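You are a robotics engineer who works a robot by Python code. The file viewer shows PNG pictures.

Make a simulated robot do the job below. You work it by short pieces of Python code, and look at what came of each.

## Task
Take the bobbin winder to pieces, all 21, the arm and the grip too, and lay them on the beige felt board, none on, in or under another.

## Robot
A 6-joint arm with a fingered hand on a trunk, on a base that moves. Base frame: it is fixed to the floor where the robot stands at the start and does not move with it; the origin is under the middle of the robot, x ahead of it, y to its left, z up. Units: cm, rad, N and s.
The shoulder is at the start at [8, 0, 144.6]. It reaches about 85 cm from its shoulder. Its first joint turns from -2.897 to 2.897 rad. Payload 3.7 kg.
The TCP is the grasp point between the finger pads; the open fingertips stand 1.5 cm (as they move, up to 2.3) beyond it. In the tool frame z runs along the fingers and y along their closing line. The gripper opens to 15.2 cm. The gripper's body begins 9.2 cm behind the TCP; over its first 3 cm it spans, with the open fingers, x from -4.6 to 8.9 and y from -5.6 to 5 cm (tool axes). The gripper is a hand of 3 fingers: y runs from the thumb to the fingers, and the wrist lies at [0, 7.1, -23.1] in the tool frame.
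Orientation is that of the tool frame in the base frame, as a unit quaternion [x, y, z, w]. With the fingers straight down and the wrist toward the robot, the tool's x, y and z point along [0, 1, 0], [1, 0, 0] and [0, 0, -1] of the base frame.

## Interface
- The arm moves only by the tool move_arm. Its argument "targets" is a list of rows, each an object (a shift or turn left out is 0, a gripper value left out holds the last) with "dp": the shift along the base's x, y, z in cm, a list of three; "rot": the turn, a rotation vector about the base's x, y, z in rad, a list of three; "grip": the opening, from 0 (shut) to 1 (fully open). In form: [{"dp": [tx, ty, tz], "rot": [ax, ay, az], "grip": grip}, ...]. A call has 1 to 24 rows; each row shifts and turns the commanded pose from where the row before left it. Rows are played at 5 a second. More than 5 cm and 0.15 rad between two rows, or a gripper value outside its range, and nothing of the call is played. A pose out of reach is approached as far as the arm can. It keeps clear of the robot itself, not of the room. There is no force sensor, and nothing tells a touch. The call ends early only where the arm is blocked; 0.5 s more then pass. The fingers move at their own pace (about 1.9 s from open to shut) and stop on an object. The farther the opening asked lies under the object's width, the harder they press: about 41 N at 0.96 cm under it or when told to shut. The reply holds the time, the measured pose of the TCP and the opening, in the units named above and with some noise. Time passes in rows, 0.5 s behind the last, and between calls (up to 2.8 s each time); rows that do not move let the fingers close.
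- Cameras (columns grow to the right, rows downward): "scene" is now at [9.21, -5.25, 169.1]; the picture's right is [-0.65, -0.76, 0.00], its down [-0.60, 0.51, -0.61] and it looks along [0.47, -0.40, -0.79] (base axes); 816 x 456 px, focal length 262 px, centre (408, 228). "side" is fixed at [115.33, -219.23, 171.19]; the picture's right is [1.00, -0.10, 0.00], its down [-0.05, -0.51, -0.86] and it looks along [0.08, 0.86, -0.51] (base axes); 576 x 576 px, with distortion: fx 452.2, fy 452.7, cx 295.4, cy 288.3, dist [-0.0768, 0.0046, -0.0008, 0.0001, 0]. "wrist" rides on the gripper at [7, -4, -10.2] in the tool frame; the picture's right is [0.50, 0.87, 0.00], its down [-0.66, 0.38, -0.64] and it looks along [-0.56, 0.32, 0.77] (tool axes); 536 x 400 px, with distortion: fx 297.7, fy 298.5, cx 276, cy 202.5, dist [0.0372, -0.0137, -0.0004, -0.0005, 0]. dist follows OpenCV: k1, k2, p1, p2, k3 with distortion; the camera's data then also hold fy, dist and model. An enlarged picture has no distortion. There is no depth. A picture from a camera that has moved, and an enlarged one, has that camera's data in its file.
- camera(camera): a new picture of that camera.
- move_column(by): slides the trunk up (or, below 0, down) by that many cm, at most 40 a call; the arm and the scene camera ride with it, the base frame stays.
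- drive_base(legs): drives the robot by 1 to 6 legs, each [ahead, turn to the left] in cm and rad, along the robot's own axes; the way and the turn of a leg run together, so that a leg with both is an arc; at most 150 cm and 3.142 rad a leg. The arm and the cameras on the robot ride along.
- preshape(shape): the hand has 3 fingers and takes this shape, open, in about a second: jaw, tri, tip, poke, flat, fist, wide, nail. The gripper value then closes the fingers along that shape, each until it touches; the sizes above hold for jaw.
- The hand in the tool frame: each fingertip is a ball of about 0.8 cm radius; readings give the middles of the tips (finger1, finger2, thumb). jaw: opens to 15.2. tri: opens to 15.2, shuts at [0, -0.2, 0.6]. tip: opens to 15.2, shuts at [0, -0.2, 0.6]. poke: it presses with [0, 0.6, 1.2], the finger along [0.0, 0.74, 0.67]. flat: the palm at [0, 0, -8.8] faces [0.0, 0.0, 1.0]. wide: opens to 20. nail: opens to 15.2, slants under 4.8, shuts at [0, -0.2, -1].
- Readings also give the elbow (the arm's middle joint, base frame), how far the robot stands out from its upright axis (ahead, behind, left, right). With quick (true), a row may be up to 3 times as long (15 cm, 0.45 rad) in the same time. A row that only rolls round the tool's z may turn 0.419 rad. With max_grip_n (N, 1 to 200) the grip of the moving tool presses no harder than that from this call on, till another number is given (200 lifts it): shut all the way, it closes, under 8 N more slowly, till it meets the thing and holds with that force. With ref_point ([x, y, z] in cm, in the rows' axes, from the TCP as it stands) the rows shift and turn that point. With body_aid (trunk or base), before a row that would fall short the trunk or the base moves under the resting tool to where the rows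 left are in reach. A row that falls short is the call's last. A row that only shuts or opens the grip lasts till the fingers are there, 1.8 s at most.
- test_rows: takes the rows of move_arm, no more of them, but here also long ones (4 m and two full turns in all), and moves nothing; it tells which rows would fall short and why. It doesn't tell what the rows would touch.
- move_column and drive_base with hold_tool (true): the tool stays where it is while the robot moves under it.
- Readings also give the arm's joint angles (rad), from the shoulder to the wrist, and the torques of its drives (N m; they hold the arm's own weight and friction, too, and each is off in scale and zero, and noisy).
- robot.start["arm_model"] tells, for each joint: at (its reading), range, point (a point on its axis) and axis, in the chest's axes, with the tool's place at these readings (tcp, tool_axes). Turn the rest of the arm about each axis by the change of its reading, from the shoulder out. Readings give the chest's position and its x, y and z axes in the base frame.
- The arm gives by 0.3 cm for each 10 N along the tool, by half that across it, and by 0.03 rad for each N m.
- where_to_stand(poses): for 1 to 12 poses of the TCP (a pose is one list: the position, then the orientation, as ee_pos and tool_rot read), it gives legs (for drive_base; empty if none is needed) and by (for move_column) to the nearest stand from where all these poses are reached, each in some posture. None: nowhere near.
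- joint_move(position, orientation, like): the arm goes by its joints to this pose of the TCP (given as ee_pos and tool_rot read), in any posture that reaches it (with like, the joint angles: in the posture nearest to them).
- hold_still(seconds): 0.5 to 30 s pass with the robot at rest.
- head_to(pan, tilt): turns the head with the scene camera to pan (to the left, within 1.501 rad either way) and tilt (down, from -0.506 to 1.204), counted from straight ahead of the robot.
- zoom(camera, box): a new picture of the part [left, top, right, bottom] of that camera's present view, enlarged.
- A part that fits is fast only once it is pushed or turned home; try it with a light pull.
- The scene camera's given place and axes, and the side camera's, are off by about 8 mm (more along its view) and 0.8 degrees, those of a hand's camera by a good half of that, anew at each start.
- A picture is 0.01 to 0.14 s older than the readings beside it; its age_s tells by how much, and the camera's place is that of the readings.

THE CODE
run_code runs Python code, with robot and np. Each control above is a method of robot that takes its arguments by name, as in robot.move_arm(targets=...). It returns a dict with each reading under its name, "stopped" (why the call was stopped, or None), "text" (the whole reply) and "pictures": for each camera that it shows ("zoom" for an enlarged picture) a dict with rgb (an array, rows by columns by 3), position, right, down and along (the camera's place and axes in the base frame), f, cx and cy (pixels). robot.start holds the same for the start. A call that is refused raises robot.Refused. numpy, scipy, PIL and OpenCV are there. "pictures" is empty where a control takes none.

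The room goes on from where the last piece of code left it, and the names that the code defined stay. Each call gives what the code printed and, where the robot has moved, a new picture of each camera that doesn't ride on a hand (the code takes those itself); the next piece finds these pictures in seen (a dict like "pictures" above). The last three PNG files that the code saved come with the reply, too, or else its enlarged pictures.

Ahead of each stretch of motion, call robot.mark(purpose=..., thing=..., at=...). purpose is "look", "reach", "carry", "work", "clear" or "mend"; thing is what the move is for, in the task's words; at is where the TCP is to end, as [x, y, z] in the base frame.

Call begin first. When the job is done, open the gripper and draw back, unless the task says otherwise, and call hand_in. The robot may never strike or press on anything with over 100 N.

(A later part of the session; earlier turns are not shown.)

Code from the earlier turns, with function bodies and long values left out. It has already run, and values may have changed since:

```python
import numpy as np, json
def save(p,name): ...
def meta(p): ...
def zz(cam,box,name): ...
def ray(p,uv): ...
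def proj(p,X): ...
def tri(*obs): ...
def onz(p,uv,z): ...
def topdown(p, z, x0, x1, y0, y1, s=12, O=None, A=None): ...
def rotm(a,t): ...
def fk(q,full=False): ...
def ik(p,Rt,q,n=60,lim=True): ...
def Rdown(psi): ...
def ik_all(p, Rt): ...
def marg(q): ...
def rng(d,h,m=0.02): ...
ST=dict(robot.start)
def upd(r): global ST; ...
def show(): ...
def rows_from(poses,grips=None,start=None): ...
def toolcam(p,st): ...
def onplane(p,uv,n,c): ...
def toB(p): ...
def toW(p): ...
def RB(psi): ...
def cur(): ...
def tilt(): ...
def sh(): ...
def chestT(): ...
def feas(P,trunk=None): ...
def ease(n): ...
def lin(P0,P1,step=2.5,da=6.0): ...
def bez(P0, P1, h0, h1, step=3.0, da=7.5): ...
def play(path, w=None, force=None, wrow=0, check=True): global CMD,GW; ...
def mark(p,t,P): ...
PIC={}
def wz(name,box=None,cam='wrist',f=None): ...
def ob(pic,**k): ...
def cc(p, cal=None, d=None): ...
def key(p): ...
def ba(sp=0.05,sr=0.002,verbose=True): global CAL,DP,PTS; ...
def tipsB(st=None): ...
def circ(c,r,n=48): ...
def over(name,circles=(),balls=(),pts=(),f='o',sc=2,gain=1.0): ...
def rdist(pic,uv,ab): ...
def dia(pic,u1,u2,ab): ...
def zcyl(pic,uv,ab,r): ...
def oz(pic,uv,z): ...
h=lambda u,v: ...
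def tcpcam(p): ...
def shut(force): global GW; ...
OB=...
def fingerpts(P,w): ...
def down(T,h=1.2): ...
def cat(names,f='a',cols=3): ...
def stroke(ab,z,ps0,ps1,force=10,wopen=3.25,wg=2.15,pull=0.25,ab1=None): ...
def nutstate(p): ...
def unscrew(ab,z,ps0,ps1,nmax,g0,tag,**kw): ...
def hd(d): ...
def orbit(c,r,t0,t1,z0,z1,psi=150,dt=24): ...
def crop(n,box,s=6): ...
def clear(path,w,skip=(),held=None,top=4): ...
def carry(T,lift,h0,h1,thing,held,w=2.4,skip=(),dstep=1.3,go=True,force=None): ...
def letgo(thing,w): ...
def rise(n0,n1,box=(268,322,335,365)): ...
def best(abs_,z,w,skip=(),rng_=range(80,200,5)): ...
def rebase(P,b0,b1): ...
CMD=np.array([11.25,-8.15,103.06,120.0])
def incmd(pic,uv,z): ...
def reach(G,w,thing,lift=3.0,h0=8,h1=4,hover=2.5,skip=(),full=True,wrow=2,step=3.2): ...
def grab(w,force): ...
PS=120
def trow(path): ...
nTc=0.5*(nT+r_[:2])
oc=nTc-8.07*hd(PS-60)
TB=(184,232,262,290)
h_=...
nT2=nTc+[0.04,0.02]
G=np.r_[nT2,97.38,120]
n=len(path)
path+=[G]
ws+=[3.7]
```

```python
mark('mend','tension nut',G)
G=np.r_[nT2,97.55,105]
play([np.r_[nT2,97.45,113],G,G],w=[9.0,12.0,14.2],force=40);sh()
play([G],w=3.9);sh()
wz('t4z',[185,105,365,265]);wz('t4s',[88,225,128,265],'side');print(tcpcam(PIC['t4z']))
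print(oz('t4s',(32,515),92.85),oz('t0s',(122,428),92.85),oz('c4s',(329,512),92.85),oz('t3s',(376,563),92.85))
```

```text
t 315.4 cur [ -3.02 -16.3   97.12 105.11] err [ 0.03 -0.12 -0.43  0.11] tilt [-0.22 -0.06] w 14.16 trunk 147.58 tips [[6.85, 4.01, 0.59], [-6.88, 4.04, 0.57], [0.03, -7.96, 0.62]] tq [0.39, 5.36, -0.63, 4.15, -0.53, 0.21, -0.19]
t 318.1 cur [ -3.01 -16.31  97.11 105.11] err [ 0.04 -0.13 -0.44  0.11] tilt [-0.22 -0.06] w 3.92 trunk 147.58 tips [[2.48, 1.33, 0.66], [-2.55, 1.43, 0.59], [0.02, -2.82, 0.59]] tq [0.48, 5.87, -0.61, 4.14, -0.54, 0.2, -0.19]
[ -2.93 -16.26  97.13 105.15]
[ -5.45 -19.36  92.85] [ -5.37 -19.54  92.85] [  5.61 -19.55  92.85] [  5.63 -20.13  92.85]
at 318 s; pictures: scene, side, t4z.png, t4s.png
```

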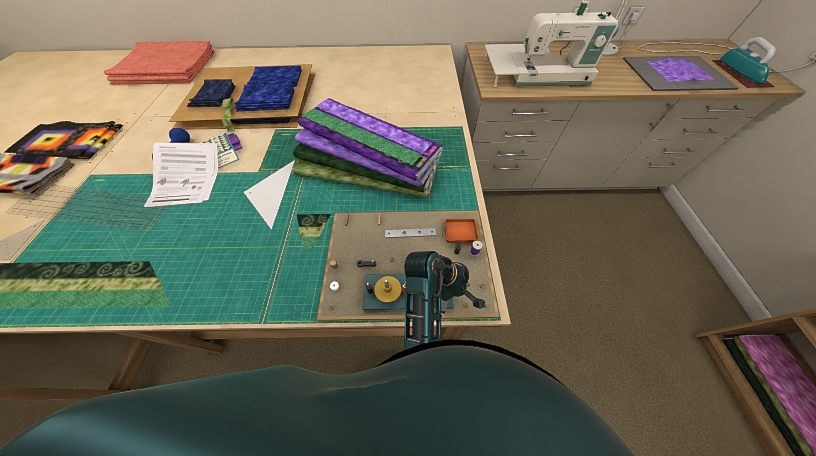

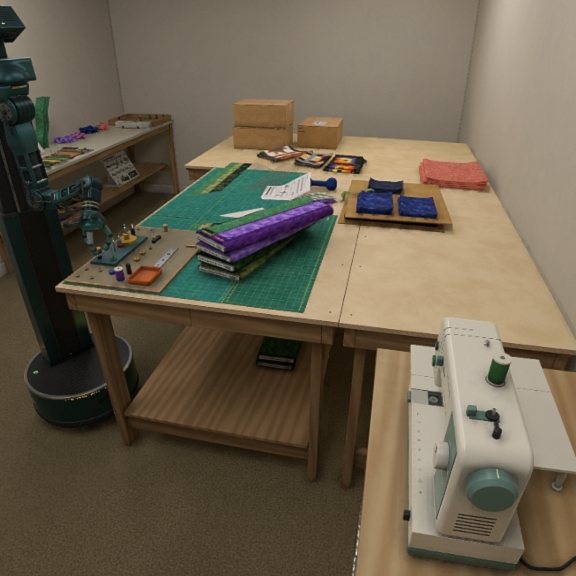

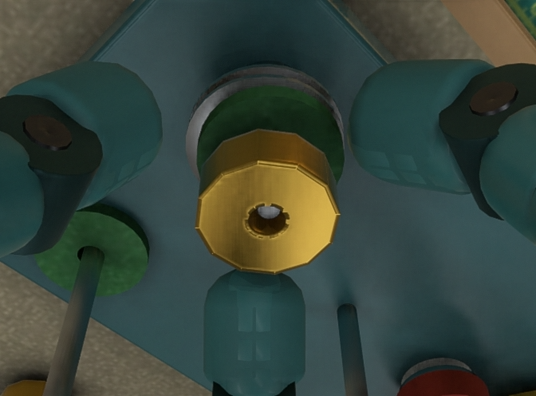

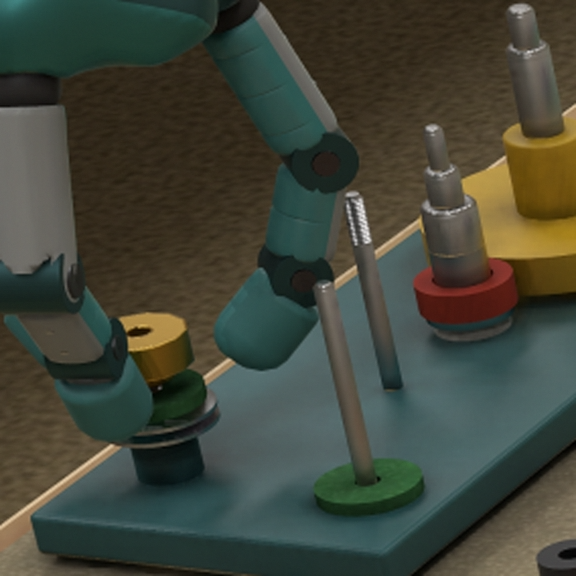

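```python
CMD=CMD+[0.05,-0.1,-0.4,0]
r_=incmd('t4z',(267,219),97.18)
G=np.r_[r_[:2],97.38,105]
mark('reach','tension nut',G);play([G,G,G],w=[None,None,2.1],force=10);sh()
mark('work','tension nut',G+[0,0,2,0])
play(lin(CMD,CMD+[0,0,0.6,8],0.3));sh()
wz('t5z',[185,105,365,265]);wz('t5s',[88,225,128,265],'side')
```

```text
seen [ -3.14 -16.16  97.18] in cmd [ -3.21 -16.19  97.2 ]
t 319.7 cur [ -3.12 -16.11  97.33 105.11] err [ 0.09  0.08 -0.05  0.11] tilt [-0.22 -0.06] w 2.17 trunk 147.58 tips [[1.63, 0.89, 0.58], [-1.73, 1.01, 0.63], [-0.03, -1.89, 0.65]] tq [0.37, 5.54, -0.71, 4.02, -0.62, 0.26, -0.13]
t 320.5 cur [ -3.26 -16.02  97.93 112.9 ] err [-0.05  0.17 -0.05 -0.1 ] tilt [-0.22 -0.08] w 2.23 trunk 147.58 tips [[1.42, 0.94, 0.66], [-1.64, 0.97, 0.6], [-0.03, -1.89, 0.65]] tq [0.61, 4.92, -0.66, 4.64, -0.47, 0.36, -0.21]
at 321 s; pictures: scene, side, t5z.png, t5s.png
```

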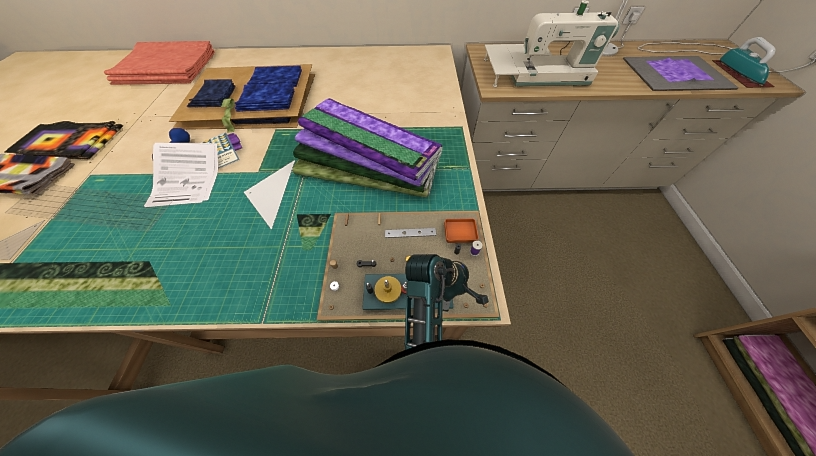

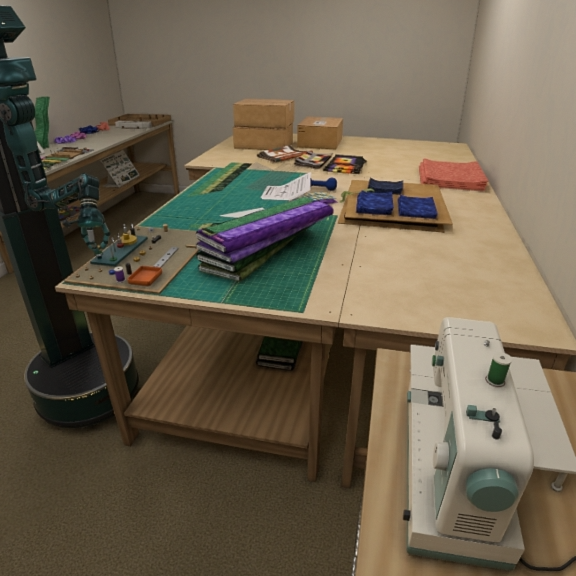

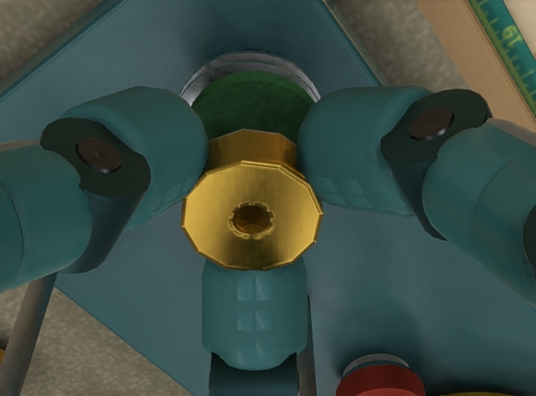

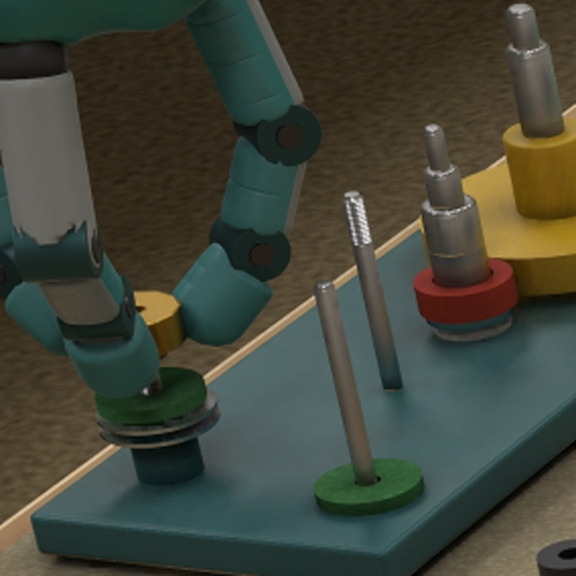

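```python
OB['tens']=(-3.06,-16.2,1.62,95.55);OB['studT']=(-3.06,-16.2,0.3,96.95)
best([(-1.5,-26.45),(6.3,-29.8),(7,-30),(10.3,-18),(11,-17.8),(16.2,-15),(16,-9.8),(16,-4.3),(16,1)],92.8,3.5)
best([(-1.5,-26.45),(6.3,-29.8),(10.3,-18),(11,-17.8),(16.2,-15),(16,-9.8),(16,-4.3),(16,1)],92.7,4.1)
```

```text
-1.5 -26.45 [(('p5', -0.15), 90), (('p3', -0.16), 120), (('p5', -0.3), 85)]
6.3 -29.8 [(('spool', 0.48), 90), (('p4', 0.31), 95), (('p4', 0.11), 100)]
7 -30 [(('p4', 0.43), 100), (('cap', 0.38), 125), (('p4', 0.31), 120)]
10.3 -18 [(('plate', 0.47), 80), (('plate', 0.27), 85), (('plate', 0.1), 90)]
11 -17.8 [(('plate', 1.12), 80), (('plate', 0.9), 85), (('spacerR', 0.58), 90)]
16.2 -15 [(('tray', 0.87), 135), (('bridge', 0.67), 140), (('tray', 0.62), 130)]
16 -9.8 [(('nutR', 0.65), 120), (('nutL', 0.51), 115), (('nutR', 0.34), 125)]
16 -4.3 [(('nutL', 1.05), 115), (('bridge', 0.95), 110), (('bridge', 0.8), 105)]
16 1 [(('bridge', 1.42), 105), (('p1', 1.28), 110), (('bridge', 1.18), 100)]
-1.5 -26.45 [(('p5', -0.31), 90), (('p3', -0.32), 120), (('p4', -0.46), 125)]
6.3 -29.8 [(('spool', 0.39), 90), (('p4', 0.16), 95), (('spool', -0.06), 85)]
10.3 -18 [(('plate', 0.22), 80), (('plate', 0.01), 85), (('plate', -0.17), 90)]
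11 -17.8 [(('plate', 0.87), 80), (('plate', 0.64), 85), (('plate', 0.44), 90)]
16.2 -15 [(('tray', 0.65), 135), (('bridge', 0.52), 140), (('tray', 0.38), 130)]
16 -9.8 [(('nutR', 0.58), 120), (('nutL', 0.34), 115), (('nutR', 0.23), 125)]
16 -4.3 [(('bridge', 0.95), 115), (('bridge', 0.75), 110), (('bridge', 0.6), 105)]
16 1 [(('bridge', 1.37), 105), (('p1', 1.2), 110), (('bridge', 1.1), 100)]
at 321 s; pictures: none, as the robot has not moved
```

```python
p_=carry([11,-17.8,92.82,86],1.6,7,13,'tension nut',(1.3,1.55),skip=('studT','tens'),go=False)
carry([11,-17.8,92.82,86],1.6,7,13,'tension nut',(1.3,1.55),skip=('studT','tens'))
letgo('tension nut',3.5);OB['nutT']=(11,-17.8,1.3,92.7)
wz('u0s',[90,243,108,261],'side');wz('u0c',[428,282,460,306],'scene')
```

```text
carry [('spacerR', 0.92), ('plate', 1.3), ('pad', 2.11), ('studR', 2.12)] 13 0.11
carry [('spacerR', 0.92), ('plate', 1.3), ('pad', 2.11), ('studR', 2.12)] 13 0.11
t 323.6 cur [ 11.   -17.75  92.7   86.08] err [ 0.    0.05 -0.12  0.08] tilt [-0.38  0.3 ] w 2.33 trunk 147.58 tips [[1.42, 0.94, 0.66], [-1.64, 0.97, 0.6], [-0.03, -1.89, 0.65]] tq [0.24, 12.0, -0.68, 3.84, -0.62, 0.01, -0.16]
at 325 s; pictures: scene, side, u0s.png, u0c.png
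```

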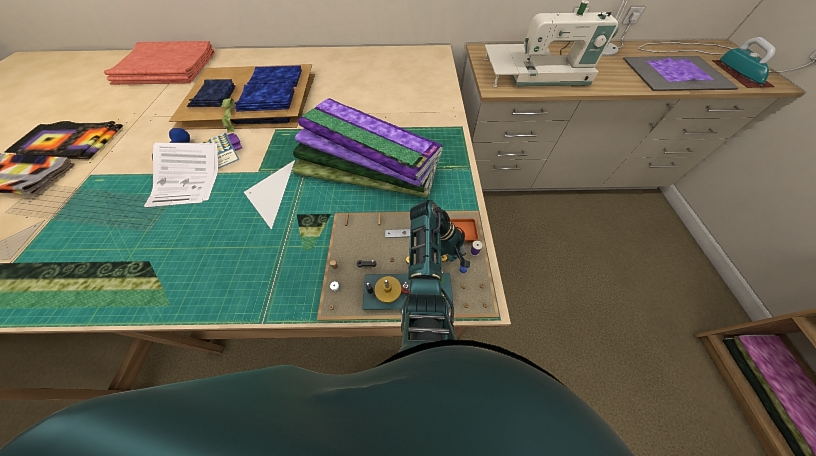

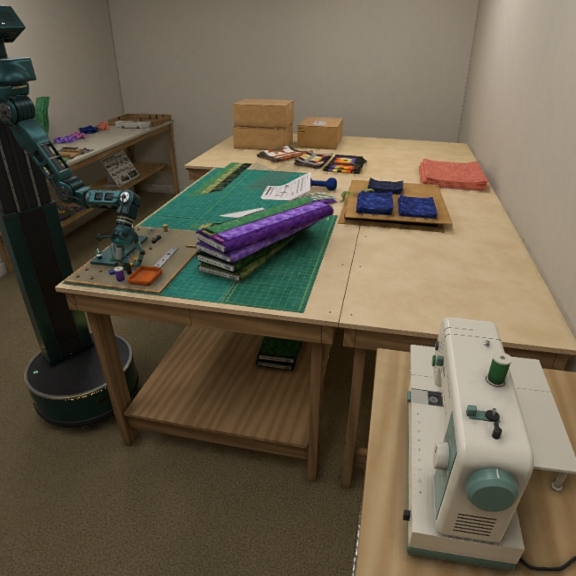

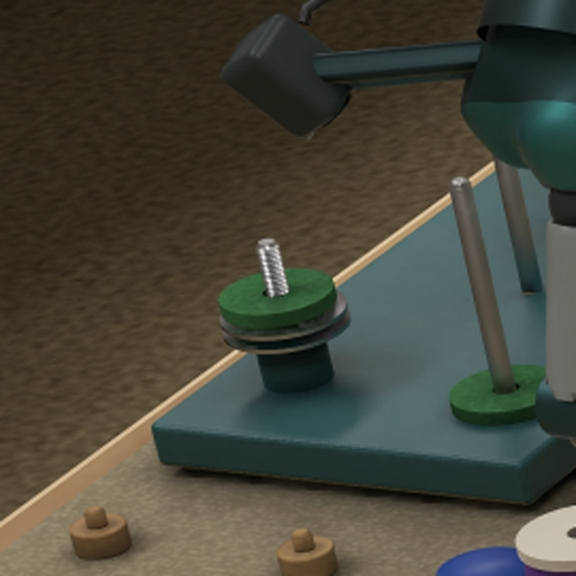

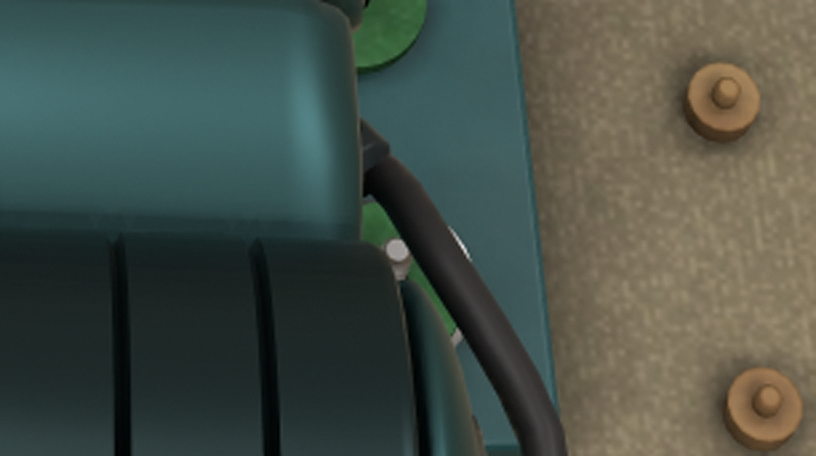

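```python
sL_=PTS['nutL'][:2]
best([tuple(sL_)],96.9,3.1,skip=('spacerL','studL'));best([(21.3,6.3),(21,7)],95.4,3.1)
reach(np.r_[sL_,96.9,152],3.1,'left spacer',lift=3.0,h0=11,h1=5,hover=4.0,skip=('spacerL','studL'),wrow=3)
wz('p3z',[170,80,370,260])
```

```text
0.1358052152500381 5.453253912890661 [(('wheel', 1.3), 150), (('wheel', 1.26), 145), (('wheel', 1.25), 155)]
21.3 6.3 [(('bar2', 2.74), 185), (('bar2', 2.62), 180), (('bar2', 2.58), 125)]
21 7 [(('bar2', 3.29), 185), (('bar2', 3.15), 180), (('bar2', 3.02), 175)]
reach [('spacerR', 1.14), ('shaft2', 1.64), ('studL', 1.82), ('nutT', 2.01)] [('wheel', 1.28), ('hub', 2.57), ('plate', 2.7), ('shaft', 2.92)] 0.13
t 328.6 cur [  0.12   5.64  96.84 151.99] err [-0.01  0.18 -0.06 -0.01] tilt [-0.18 -0.15] w 2.91 trunk 147.58 tips [[1.99, 1.1, 0.69], [-2.08, 1.16, 0.62], [-0.01, -2.42, 0.57]] tq [-0.15, 6.82, -0.66, 4.01, -0.58, 0.36, -0.14]
at 329 s; pictures: scene, side, p3z.png
```

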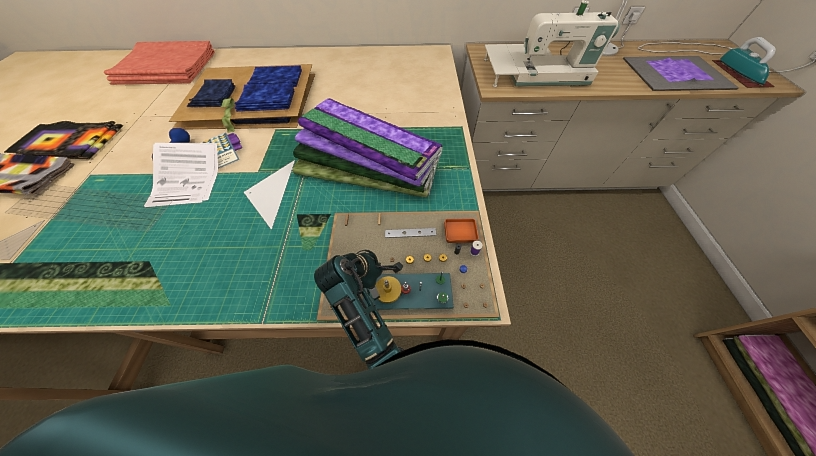

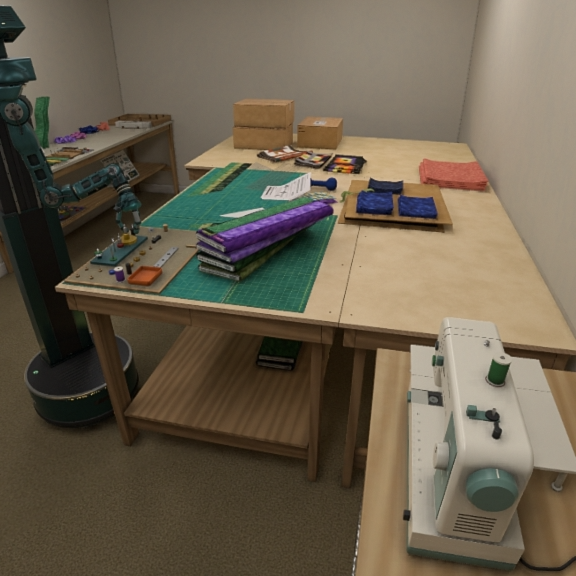

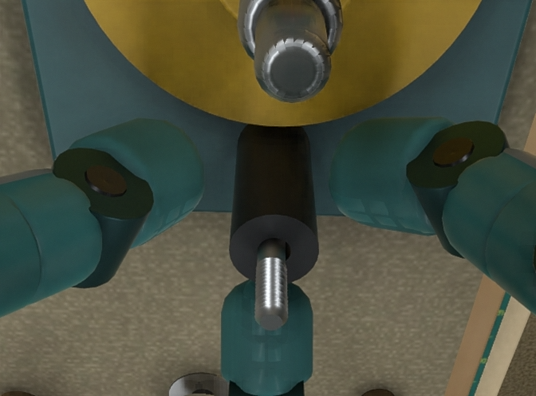

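```python
grab(1.25,8)
mark('work','left spacer',CMD+[0,0,7,0])
play([CMD+[0,0,0.4,0]]+lin(CMD+[0,0,0.4,0],CMD+[0,0,6.9,0],1.1));sh()
wz('p4z',[170,80,370,260]);print(incmd('p3z',(294,71),100.77))
assert ST['width']>1.3
del OB['spacerL']
carry([21.3,7,95.38,165],0,2.5,9,'left spacer',(0.9,4.15),w=1.6)
wz('p5z',[170,80,370,260]);wz('p5s',[150,205,200,255],'side')
```

```text
t 329.7 cur [  0.15   5.65  96.86 151.99] err [ 0.01  0.19 -0.04 -0.01] tilt [-0.1  -0.23] w 1.37 trunk 147.58 tips [[1.33, 0.76, 0.66], [-1.37, 0.74, 0.65], [0.06, -1.39, 0.57]] tq [0.25, 7.31, -0.65, 4.31, -0.53, 0.26, -0.18]
t 331.5 cur [  0.22   5.55 103.68 151.99] err [ 0.08  0.1  -0.12 -0.01] tilt [-0.1  -0.23] w 1.41 trunk 147.58 tips [[1.33, 0.76, 0.66], [-1.27, 0.71, 0.49], [0.06, -1.39, 0.57]] tq [0.27, 8.1, -0.66, 3.7, -0.48, 0.26, -0.23]
seen [  0.02   0.12 100.77] in cmd [ -0.     0.01 107.63]
[ -0.     0.01 107.63]
carry [('studL', 1.86), ('bar2', 2.99), ('bridge', 4.13), ('hub', 4.46)] 12 0.24
t 334.4 cur [ 21.36   7.15  95.25 165.07] err [ 0.06  0.15 -0.13  0.07] tilt [-0.16 -0.33] w 1.41 trunk 147.58 tips [[1.33, 0.68, 0.68], [-1.27, 0.71, 0.49], [0.06, -1.39, 0.57]] tq [0.12, 14.36, -0.72, 4.7, -0.41, 0.36, -0.16]
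at 334 s; pictures: scene, side, p4z.png, p5z.png, p5s.png
```

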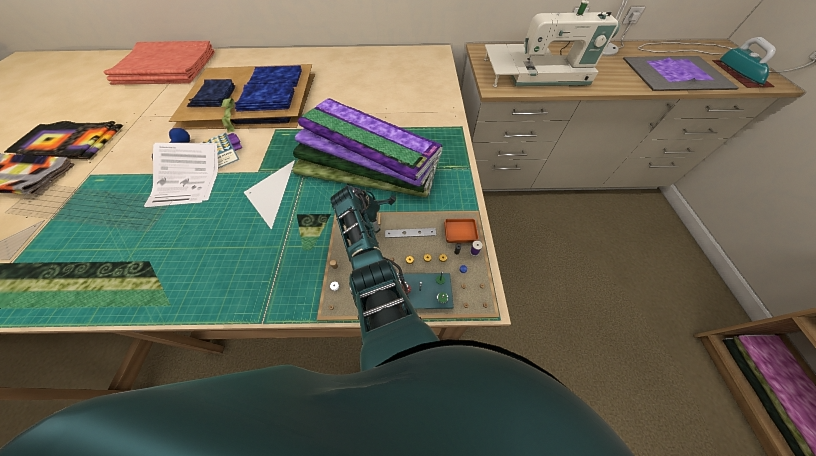

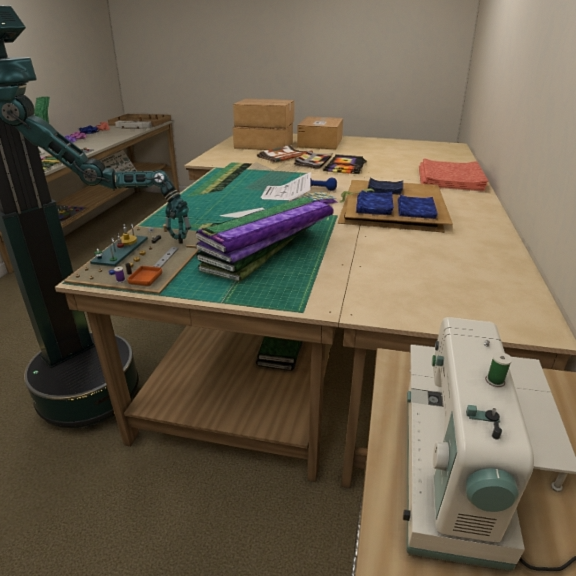

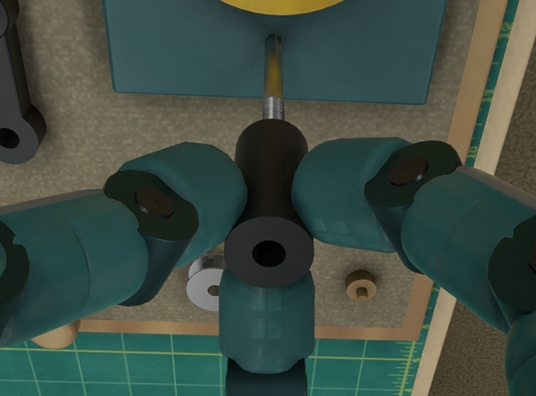

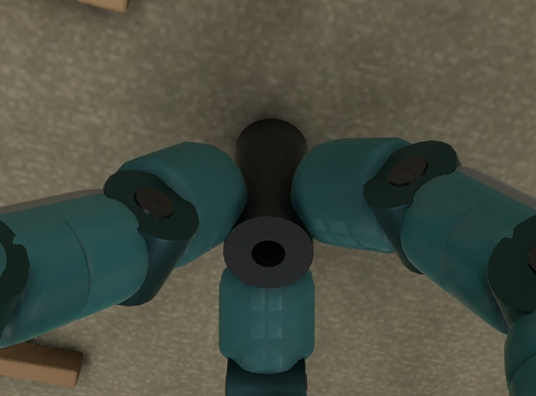

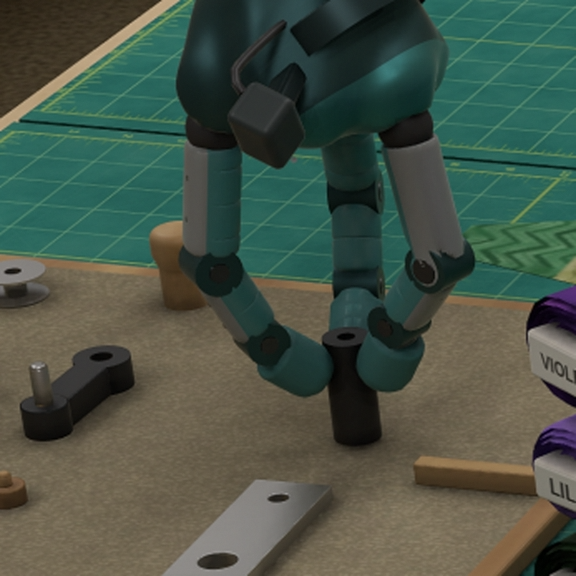

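```python
letgo('left spacer',3.1);OB['spacerL']=(21.3,7.1,0.9,95.65)
CMD=CMD+[0.03,0.12,0,0]
wh=np.array([0.08,0.02])
best([tuple(wh)],96.2,3.7,skip=('hub','shaft','wheel'))
reach(np.r_[wh,96.2,177],3.7,'wheel',lift=3.0,h0=9,h1=4,hover=6.6,skip=('hub','shaft','wheel'),wrow=3)
wz('h0z',[170,80,370,300]);wz('h0s',[100,218,144,262],'side')
```

```text
0.08 0.02 [(('spinB', 0.9), 180), (('studL', 0.89), 175), (('studL', 0.85), 125)]
reach [('shaft2', 1.87), ('spacerL', 1.93), ('shaft', 2.45), ('studL', 3.66)] [('studL', 1.06), ('spinB', 1.13), ('tyre', 1.51), ('spin', 1.6)] 0.17
t 339.3 cur [ -0.02  -0.15  95.93 177.22] err [-0.1  -0.17 -0.27  0.22] tilt [-0.05 -0.25] w 3.7 trunk 147.58 tips [[2.33, 1.41, 0.61], [-2.29, 1.31, 0.59], [0.0, -2.7, 0.63]] tq [0.17, 5.29, -0.66, 4.64, -0.29, 0.54, -0.16]
at 339 s; pictures: scene, side, h0z.png, h0s.png
```

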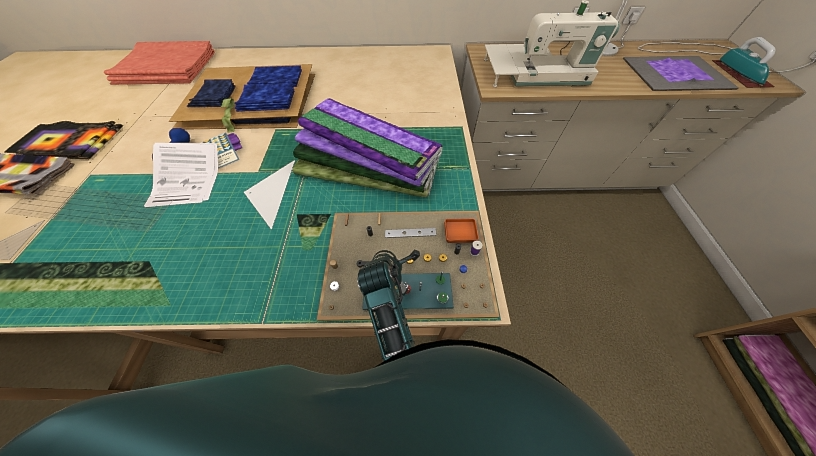

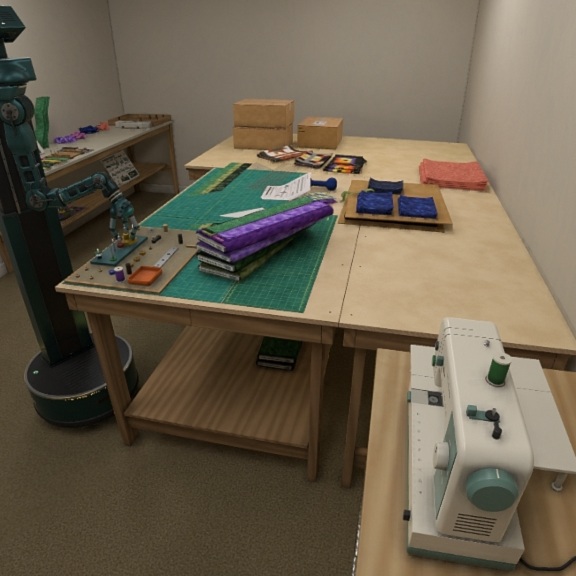

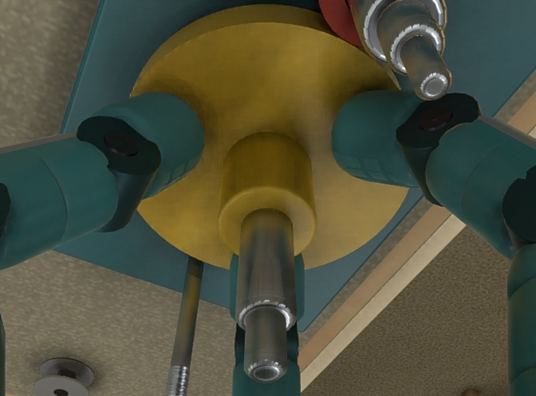

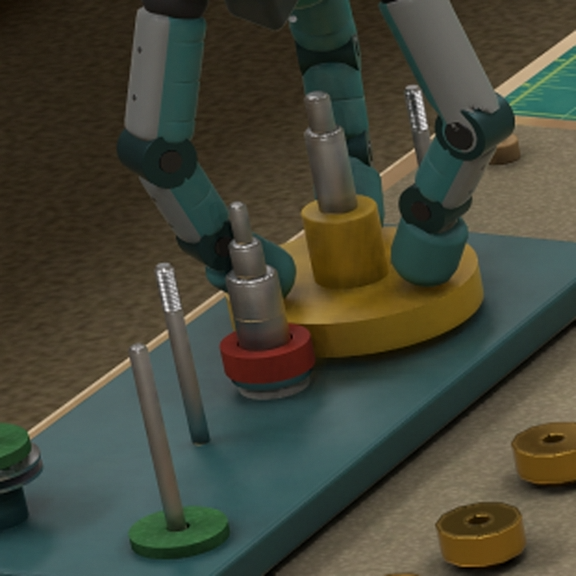

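```python
print(tcpcam(PIC['h0z']));CMD=CMD+[-0.03,-0.1,-0.18,0]
grab(1.7,15)
mark('work','wheel',CMD+[0,0,4,0])
play(lin(CMD,CMD+[0,0,1.1,0],0.37));sh()
wz('h1z',[170,80,370,300]);wz('h1s',[100,218,144,262],'side')
```

```text
[  0.19  -0.13  96.25 177.18]
t 341.4 cur [  0.03   0.17  95.94 177.22] err [-0.02  0.25 -0.08  0.22] tilt [-0.05 -0.25] w 2.36 trunk 147.58 tips [[1.41, 0.82, 0.53], [-1.52, 0.91, 0.47], [-0.04, -1.75, 0.56]] tq [0.46, 6.54, -0.69, 5.42, -0.56, 0.69, -0.26]
t 342.5 cur [  0.08  -0.08  97.26 177.22] err [ 0.03 -0.    0.14  0.22] tilt [-0.05 -0.25] w 2.41 trunk 147.58 tips [[1.41, 0.82, 0.53], [-1.52, 0.91, 0.47], [-0.01, -1.69, 0.4]] tq [-0.08, 6.53, -0.63, 5.33, -0.44, 0.54, -0.16]
at 342 s; pictures: scene, side, h1z.png, h1s.png
```

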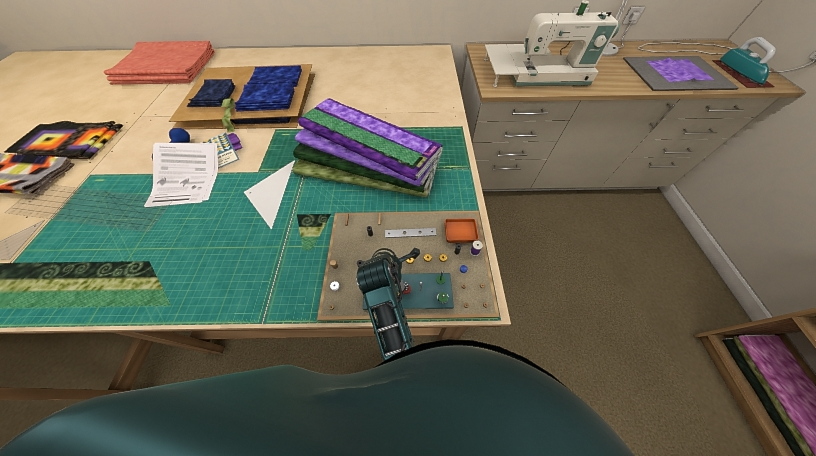

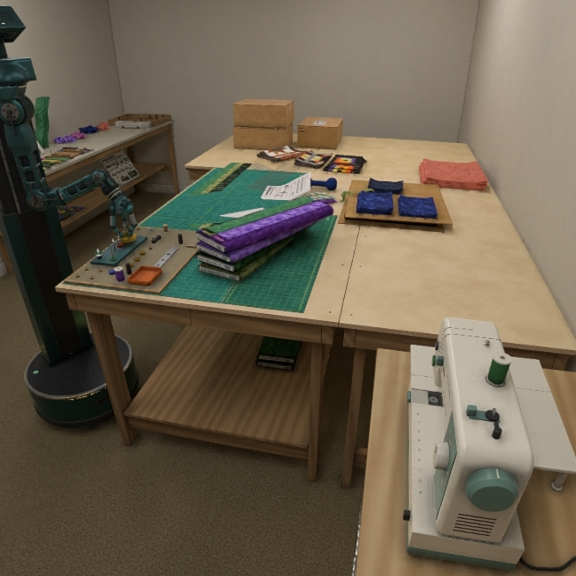

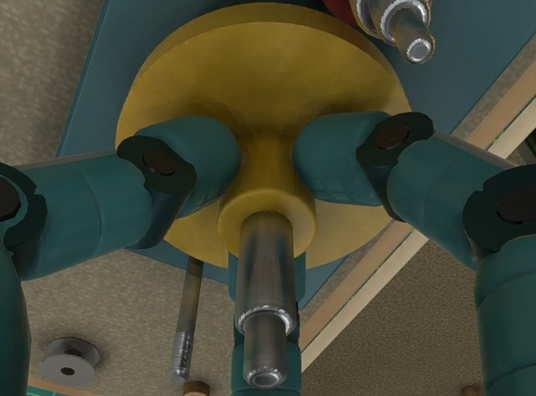

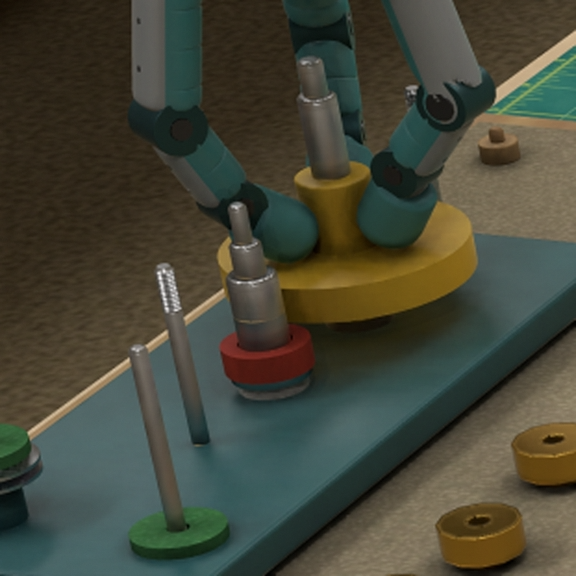

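```python
play(lin(CMD,CMD+[0,0,3.6,0],0.9));sh()
wz('h2z',[170,80,370,300]);wz('h2s',[100,212,144,256],'side')
```

```text
t 344.4 cur [  0.04  -0.04 100.8  177.22] err [-0.01  0.04  0.08  0.22] tilt [-0.05 -0.25] w 2.41 trunk 147.58 tips [[1.41, 0.82, 0.53], [-1.52, 0.91, 0.47], [-0.01, -1.69, 0.4]] tq [0.61, 6.58, -0.66, 4.78, -0.21, 0.65, -0.18]
at 344 s; pictures: scene, side, h2z.png, h2s.png
```

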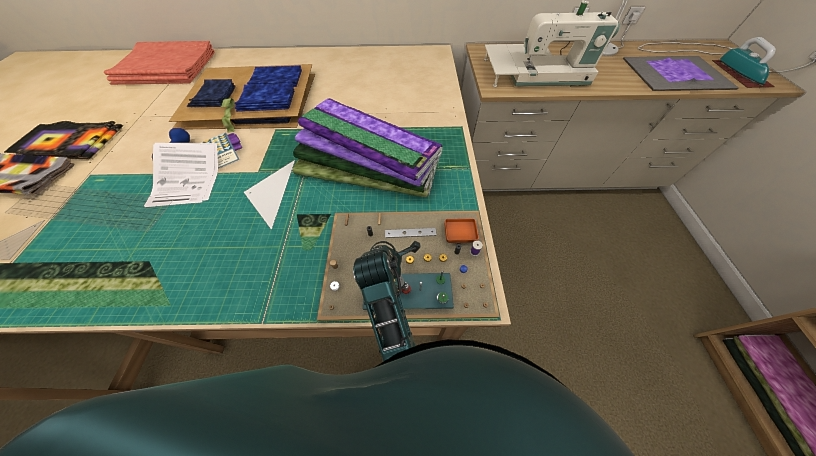

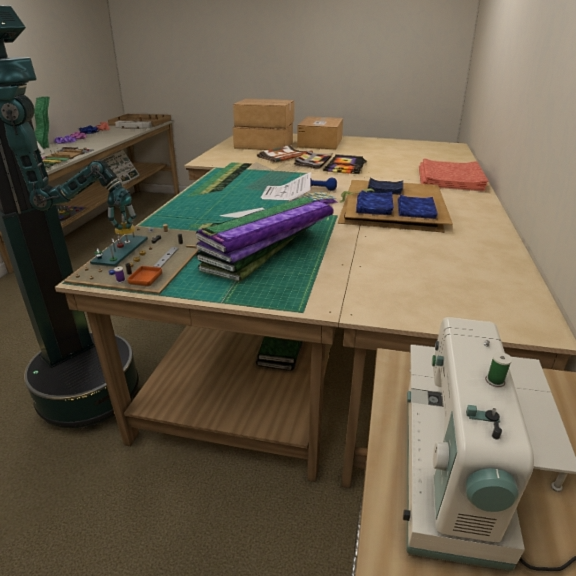

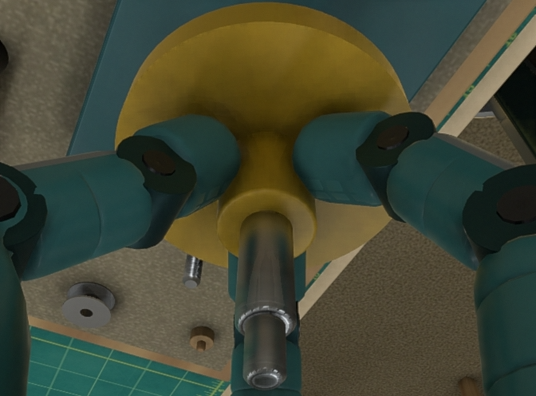

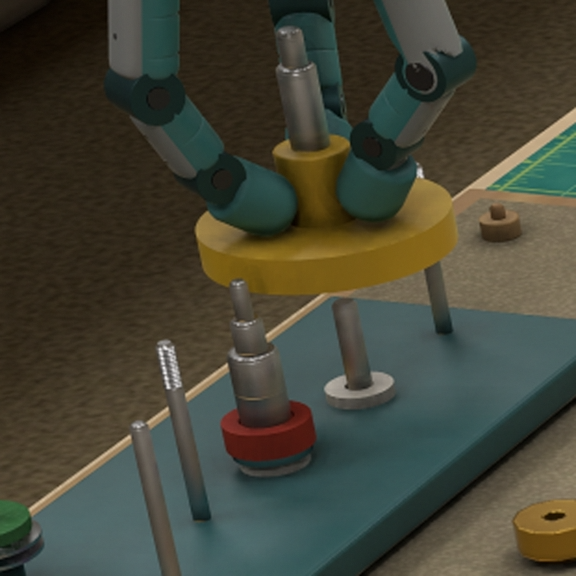

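```python
for k in('wheel','hub','shaft','shaft2'):del OB[k]
OB['pinW']=(0.1,0,0.4,96.0);OB['wash1']=(0.1,0,1.15,93.1)
print(dia('h2s',(324,388),(396,380),wh),[zcyl('h2s',u,wh,r) for u,r in[((361,398),1.15),((362,408),1.15),((343,303),0.38)]],dia('h2s',(337,340),(362,336),wh))
print([zcyl('h2s',u,wh,4.0) for u in[(335,259),(337,291)]])
carry([19.5,15,94.2,178],1.8,2.5,8,'wheel',(4.0,3.0),w=2.4,skip=('pinW',))
wz('h3s',[150,200,200,250],'side');wz('h3z',[170,80,370,300])
```

```text
dia 2.28 off 0.02 z 93.17 [93.15, 92.79, 96.26] dia 0.80 off 0.05 z 94.85
[99.25, 98.15]
carry [('studL', 0.95), ('spin', 1.08), ('bar1', 1.32), ('spinB', 1.92)] 15 0.17
t 347.9 cur [ 19.4   15.17  94.12 178.21] err [-0.1   0.17 -0.08  0.21] tilt [-0.21 -0.27] w 2.44 trunk 147.6 tips [[1.41, 0.82, 0.53], [-1.52, 0.91, 0.47], [-0.01, -1.69, 0.4]] tq [-0.05, 16.25, -0.66, 5.31, -0.45, 0.48, -0.17]
at 348 s; pictures: scene, side, h3s.png, h3z.png
```

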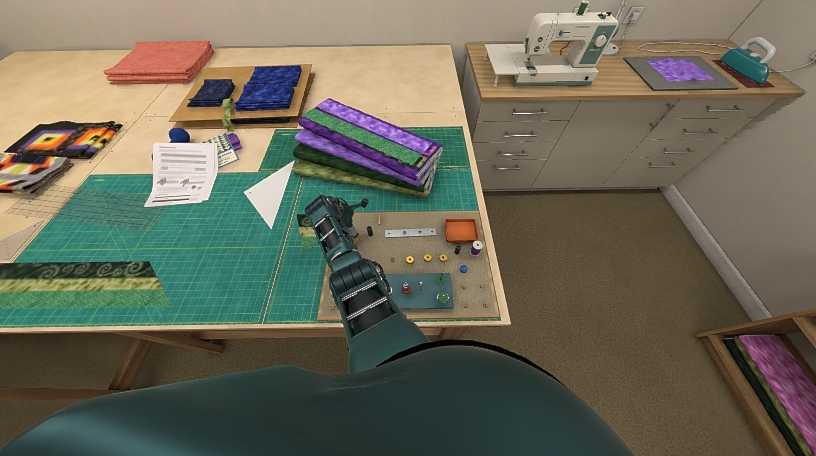

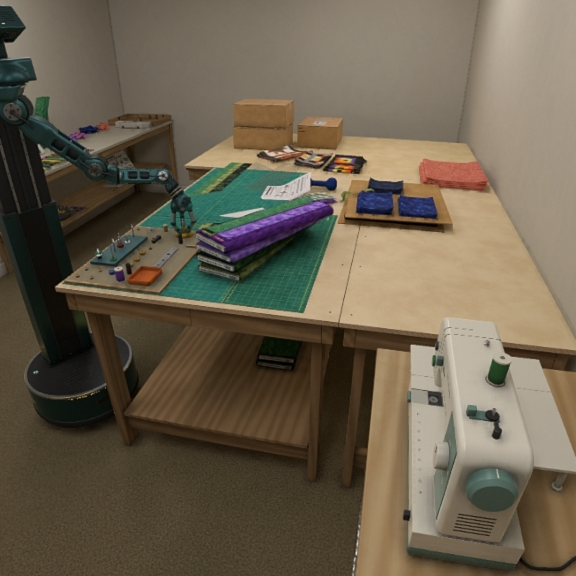

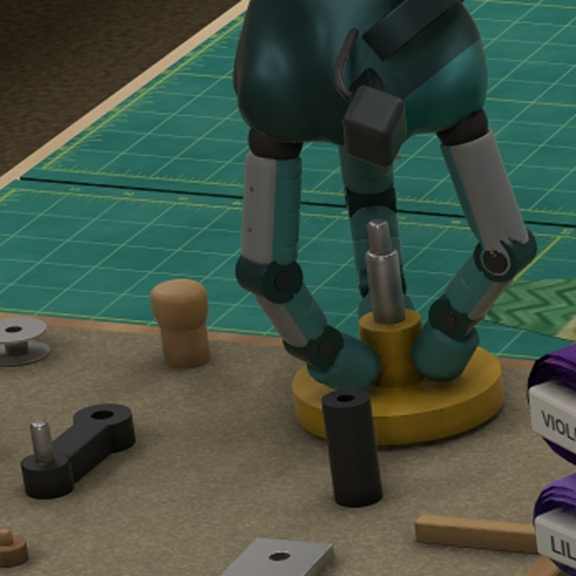

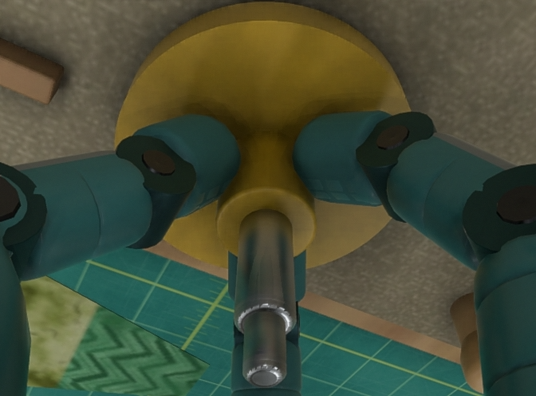

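```python
letgo('wheel',3.8);OB.update(wheel=(19.45,15.1,4.0,92.5),hub=(19.45,15.1,1.2,94.5),shaft=(19.45,15.1,0.65,99.0))
spn=PTS['spin'][:2]
print(dia('h2s',(222,432),(316,420),spn),[zcyl('h2s',u,spn,r) for u,r in[((268,433),1.47),((270,459),1.47),((273,468),1.2),((274,475),1.15)]],dia('h2s',(235,390),(286,385),spn),zcyl('h2s',(254,362),spn,.8),dia('h2s',(232,335),(264,331),spn),zcyl('h2s',(247,327),spn,.5))
best([tuple(spn)],94.75,4.1,skip=('spin','tyre'))
best([(-3,12.6),(-2.5,12.6),(14.5,5.5),(15,4)],92.7,4.0)
reach(np.r_[spn,94.8,174],4.1,'tyre',lift=6.3,h0=3,h1=3,hover=6.2,skip=('spin','tyre'),wrow=2)
wz('y0z',[170,80,370,300]);wz('y0s',[100,218,144,262],'side');print(tcpcam(PIC['y0z']))
```

```text
dia 2.89 off -0.01 z 94.11 [94.5, 93.59, 93.15, 92.88] dia 1.55 off -0.00 z 95.48 96.71 dia 0.97 off 0.02 z 97.40 97.81
0.10674343065571218 -5.473274307041117 [(('plate', 0.55), 115), (('plate', 0.55), 120), (('plate', 0.55), 125)]
-3 12.6 [(('plate', 0.78), 135), (('p2', 0.6), 140), (('plate', 0.53), 130)]
-2.5 12.6 [(('p2', 1.04), 140), (('plate', 0.78), 135), (('p2', 0.71), 145)]
14.5 5.5 [(('spacerL', 1.37), 165), (('arm2', 1.07), 160), (('spacerL', 0.92), 170)]
15 4 [(('bridge', 1.05), 140), (('bridge', 0.91), 145), (('bridge', 0.8), 150)]
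reach [('shaft', 1.47), ('spin', 1.56), ('studR', 1.92), ('spinB', 3.43)] [('plate', 0.6), ('pinW', 0.74), ('studR', 1.27), ('wash1', 1.3)] 0.07
t 353.1 cur [  0.11  -5.49  94.77 174.33] err [-0.   -0.02 -0.03  0.33] tilt [-0.23 -0.1 ] w 4.15 trunk 147.44 tips [[2.58, 1.45, 0.54], [-2.53, 1.55, 0.63], [0.04, -2.92, 0.63]] tq [0.02, 4.76, -0.65, 4.5, -0.29, 0.59, -0.15]
[  0.23  -5.49  94.86 174.23]
at 353 s; pictures: scene, side, y0z.png, y0s.png
```

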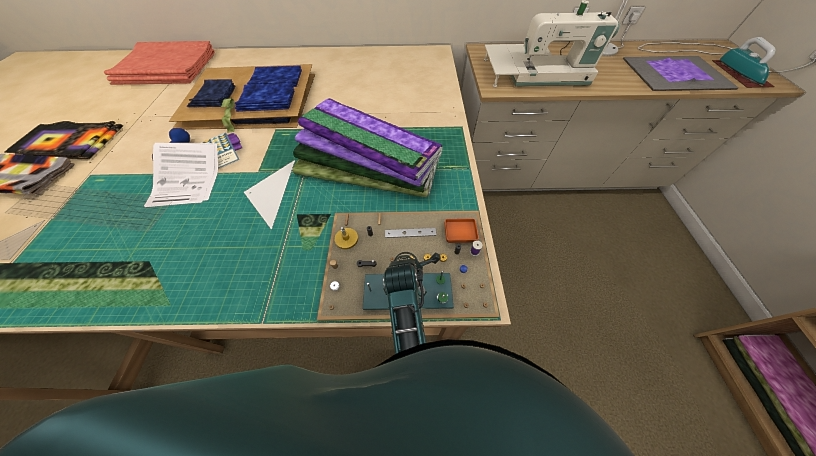

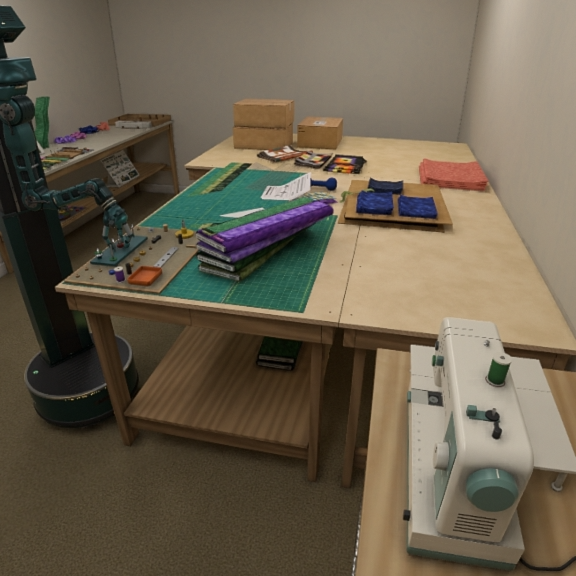

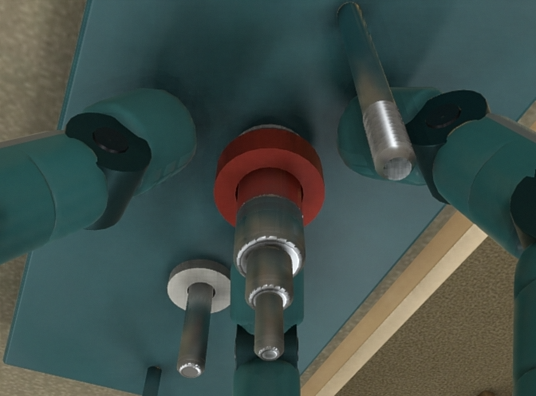

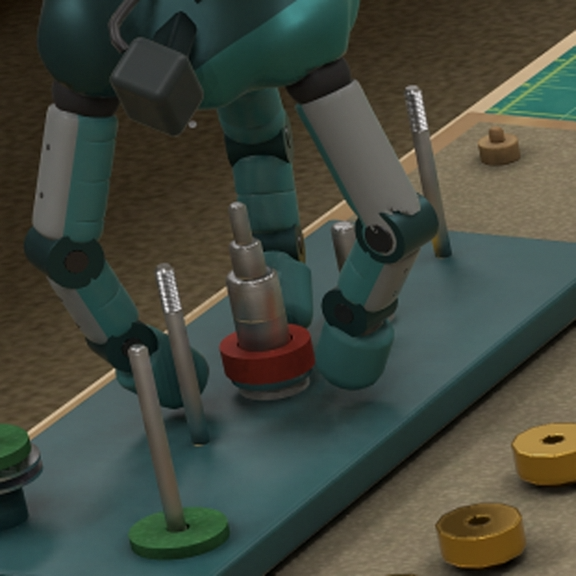

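```python
G=CMD+[0,0,-0.12,0]
play([G,G],w=[None,2.25],force=12);sh()
mark('work','tyre',CMD+[0,0,6,0])
play(lin(CMD,CMD+[0,0,0.75,0],0.25));sh()
wz('y1z',[170,80,370,300]);wz('y1s',[100,218,144,262],'side')
```

```text
t 354.4 cur [  0.17  -5.4   94.71 174.33] err [0.07 0.07 0.03 0.33] tilt [-0.23 -0.1 ] w 2.72 trunk 147.44 tips [[1.7, 0.94, 0.48], [-1.67, 0.86, 0.43], [0.01, -2.04, 0.53]] tq [0.43, 5.24, -0.7, 4.59, -0.18, 0.49, -0.19]
t 355.4 cur [  0.07  -5.44  95.52 174.33] err [-0.04  0.03  0.09  0.33] tilt [-0.23 -0.1 ] w 2.72 trunk 147.44 tips [[1.7, 0.94, 0.48], [-1.67, 0.86, 0.43], [0.01, -2.04, 0.53]] tq [-0.13, 5.6, -0.59, 4.9, -0.24, 0.45, -0.14]
at 355 s; pictures: scene, side, y1z.png, y1s.png
```

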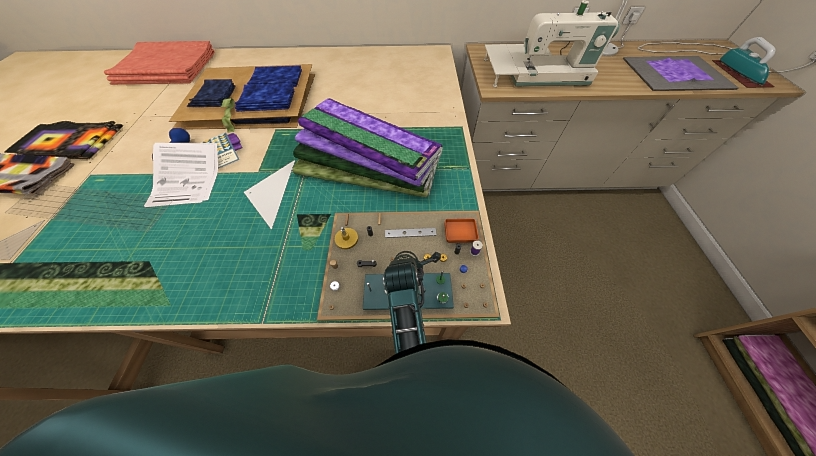

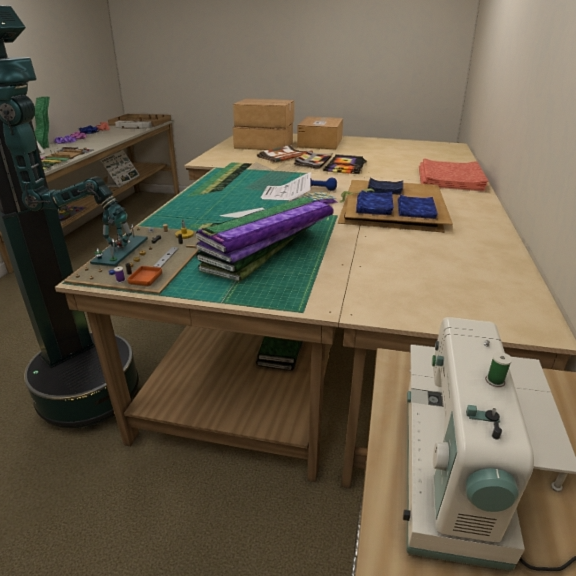

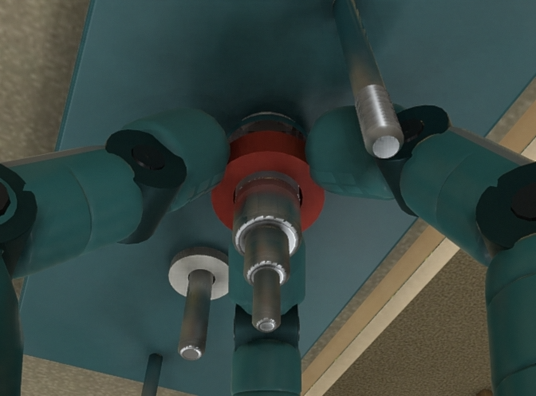

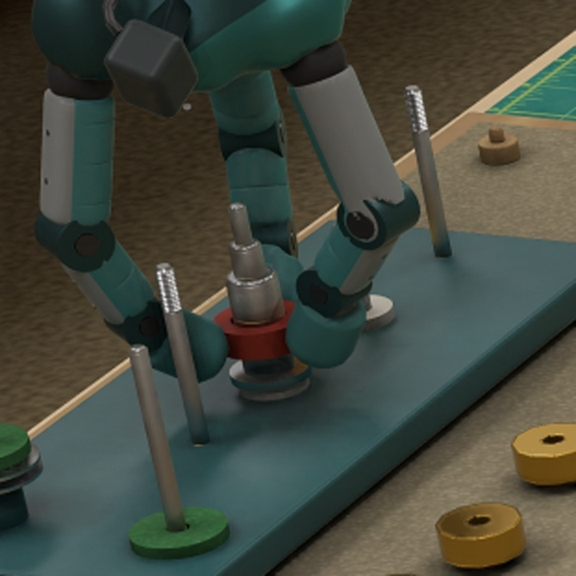

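```python
play(lin(CMD,CMD+[0,0,2.6,0],0.52)+lin(CMD+[0,0,2.6,0],CMD+[0,0,5.7,0],1.05));sh()
wz('y2z',[170,60,370,260]);wz('y2s',[100,212,144,256],'side')
```

```text
t 357.5 cur [  0.05  -5.48 101.07 174.33] err [-0.06 -0.01 -0.06  0.33] tilt [-0.23 -0.1 ] w 2.71 trunk 147.44 tips [[1.7, 0.94, 0.48], [-1.67, 0.86, 0.43], [0.01, -2.04, 0.53]] tq [0.21, 5.9, -0.6, 4.25, -0.17, 0.41, -0.22]
at 357 s; pictures: scene, side, y2z.png, y2s.png
```

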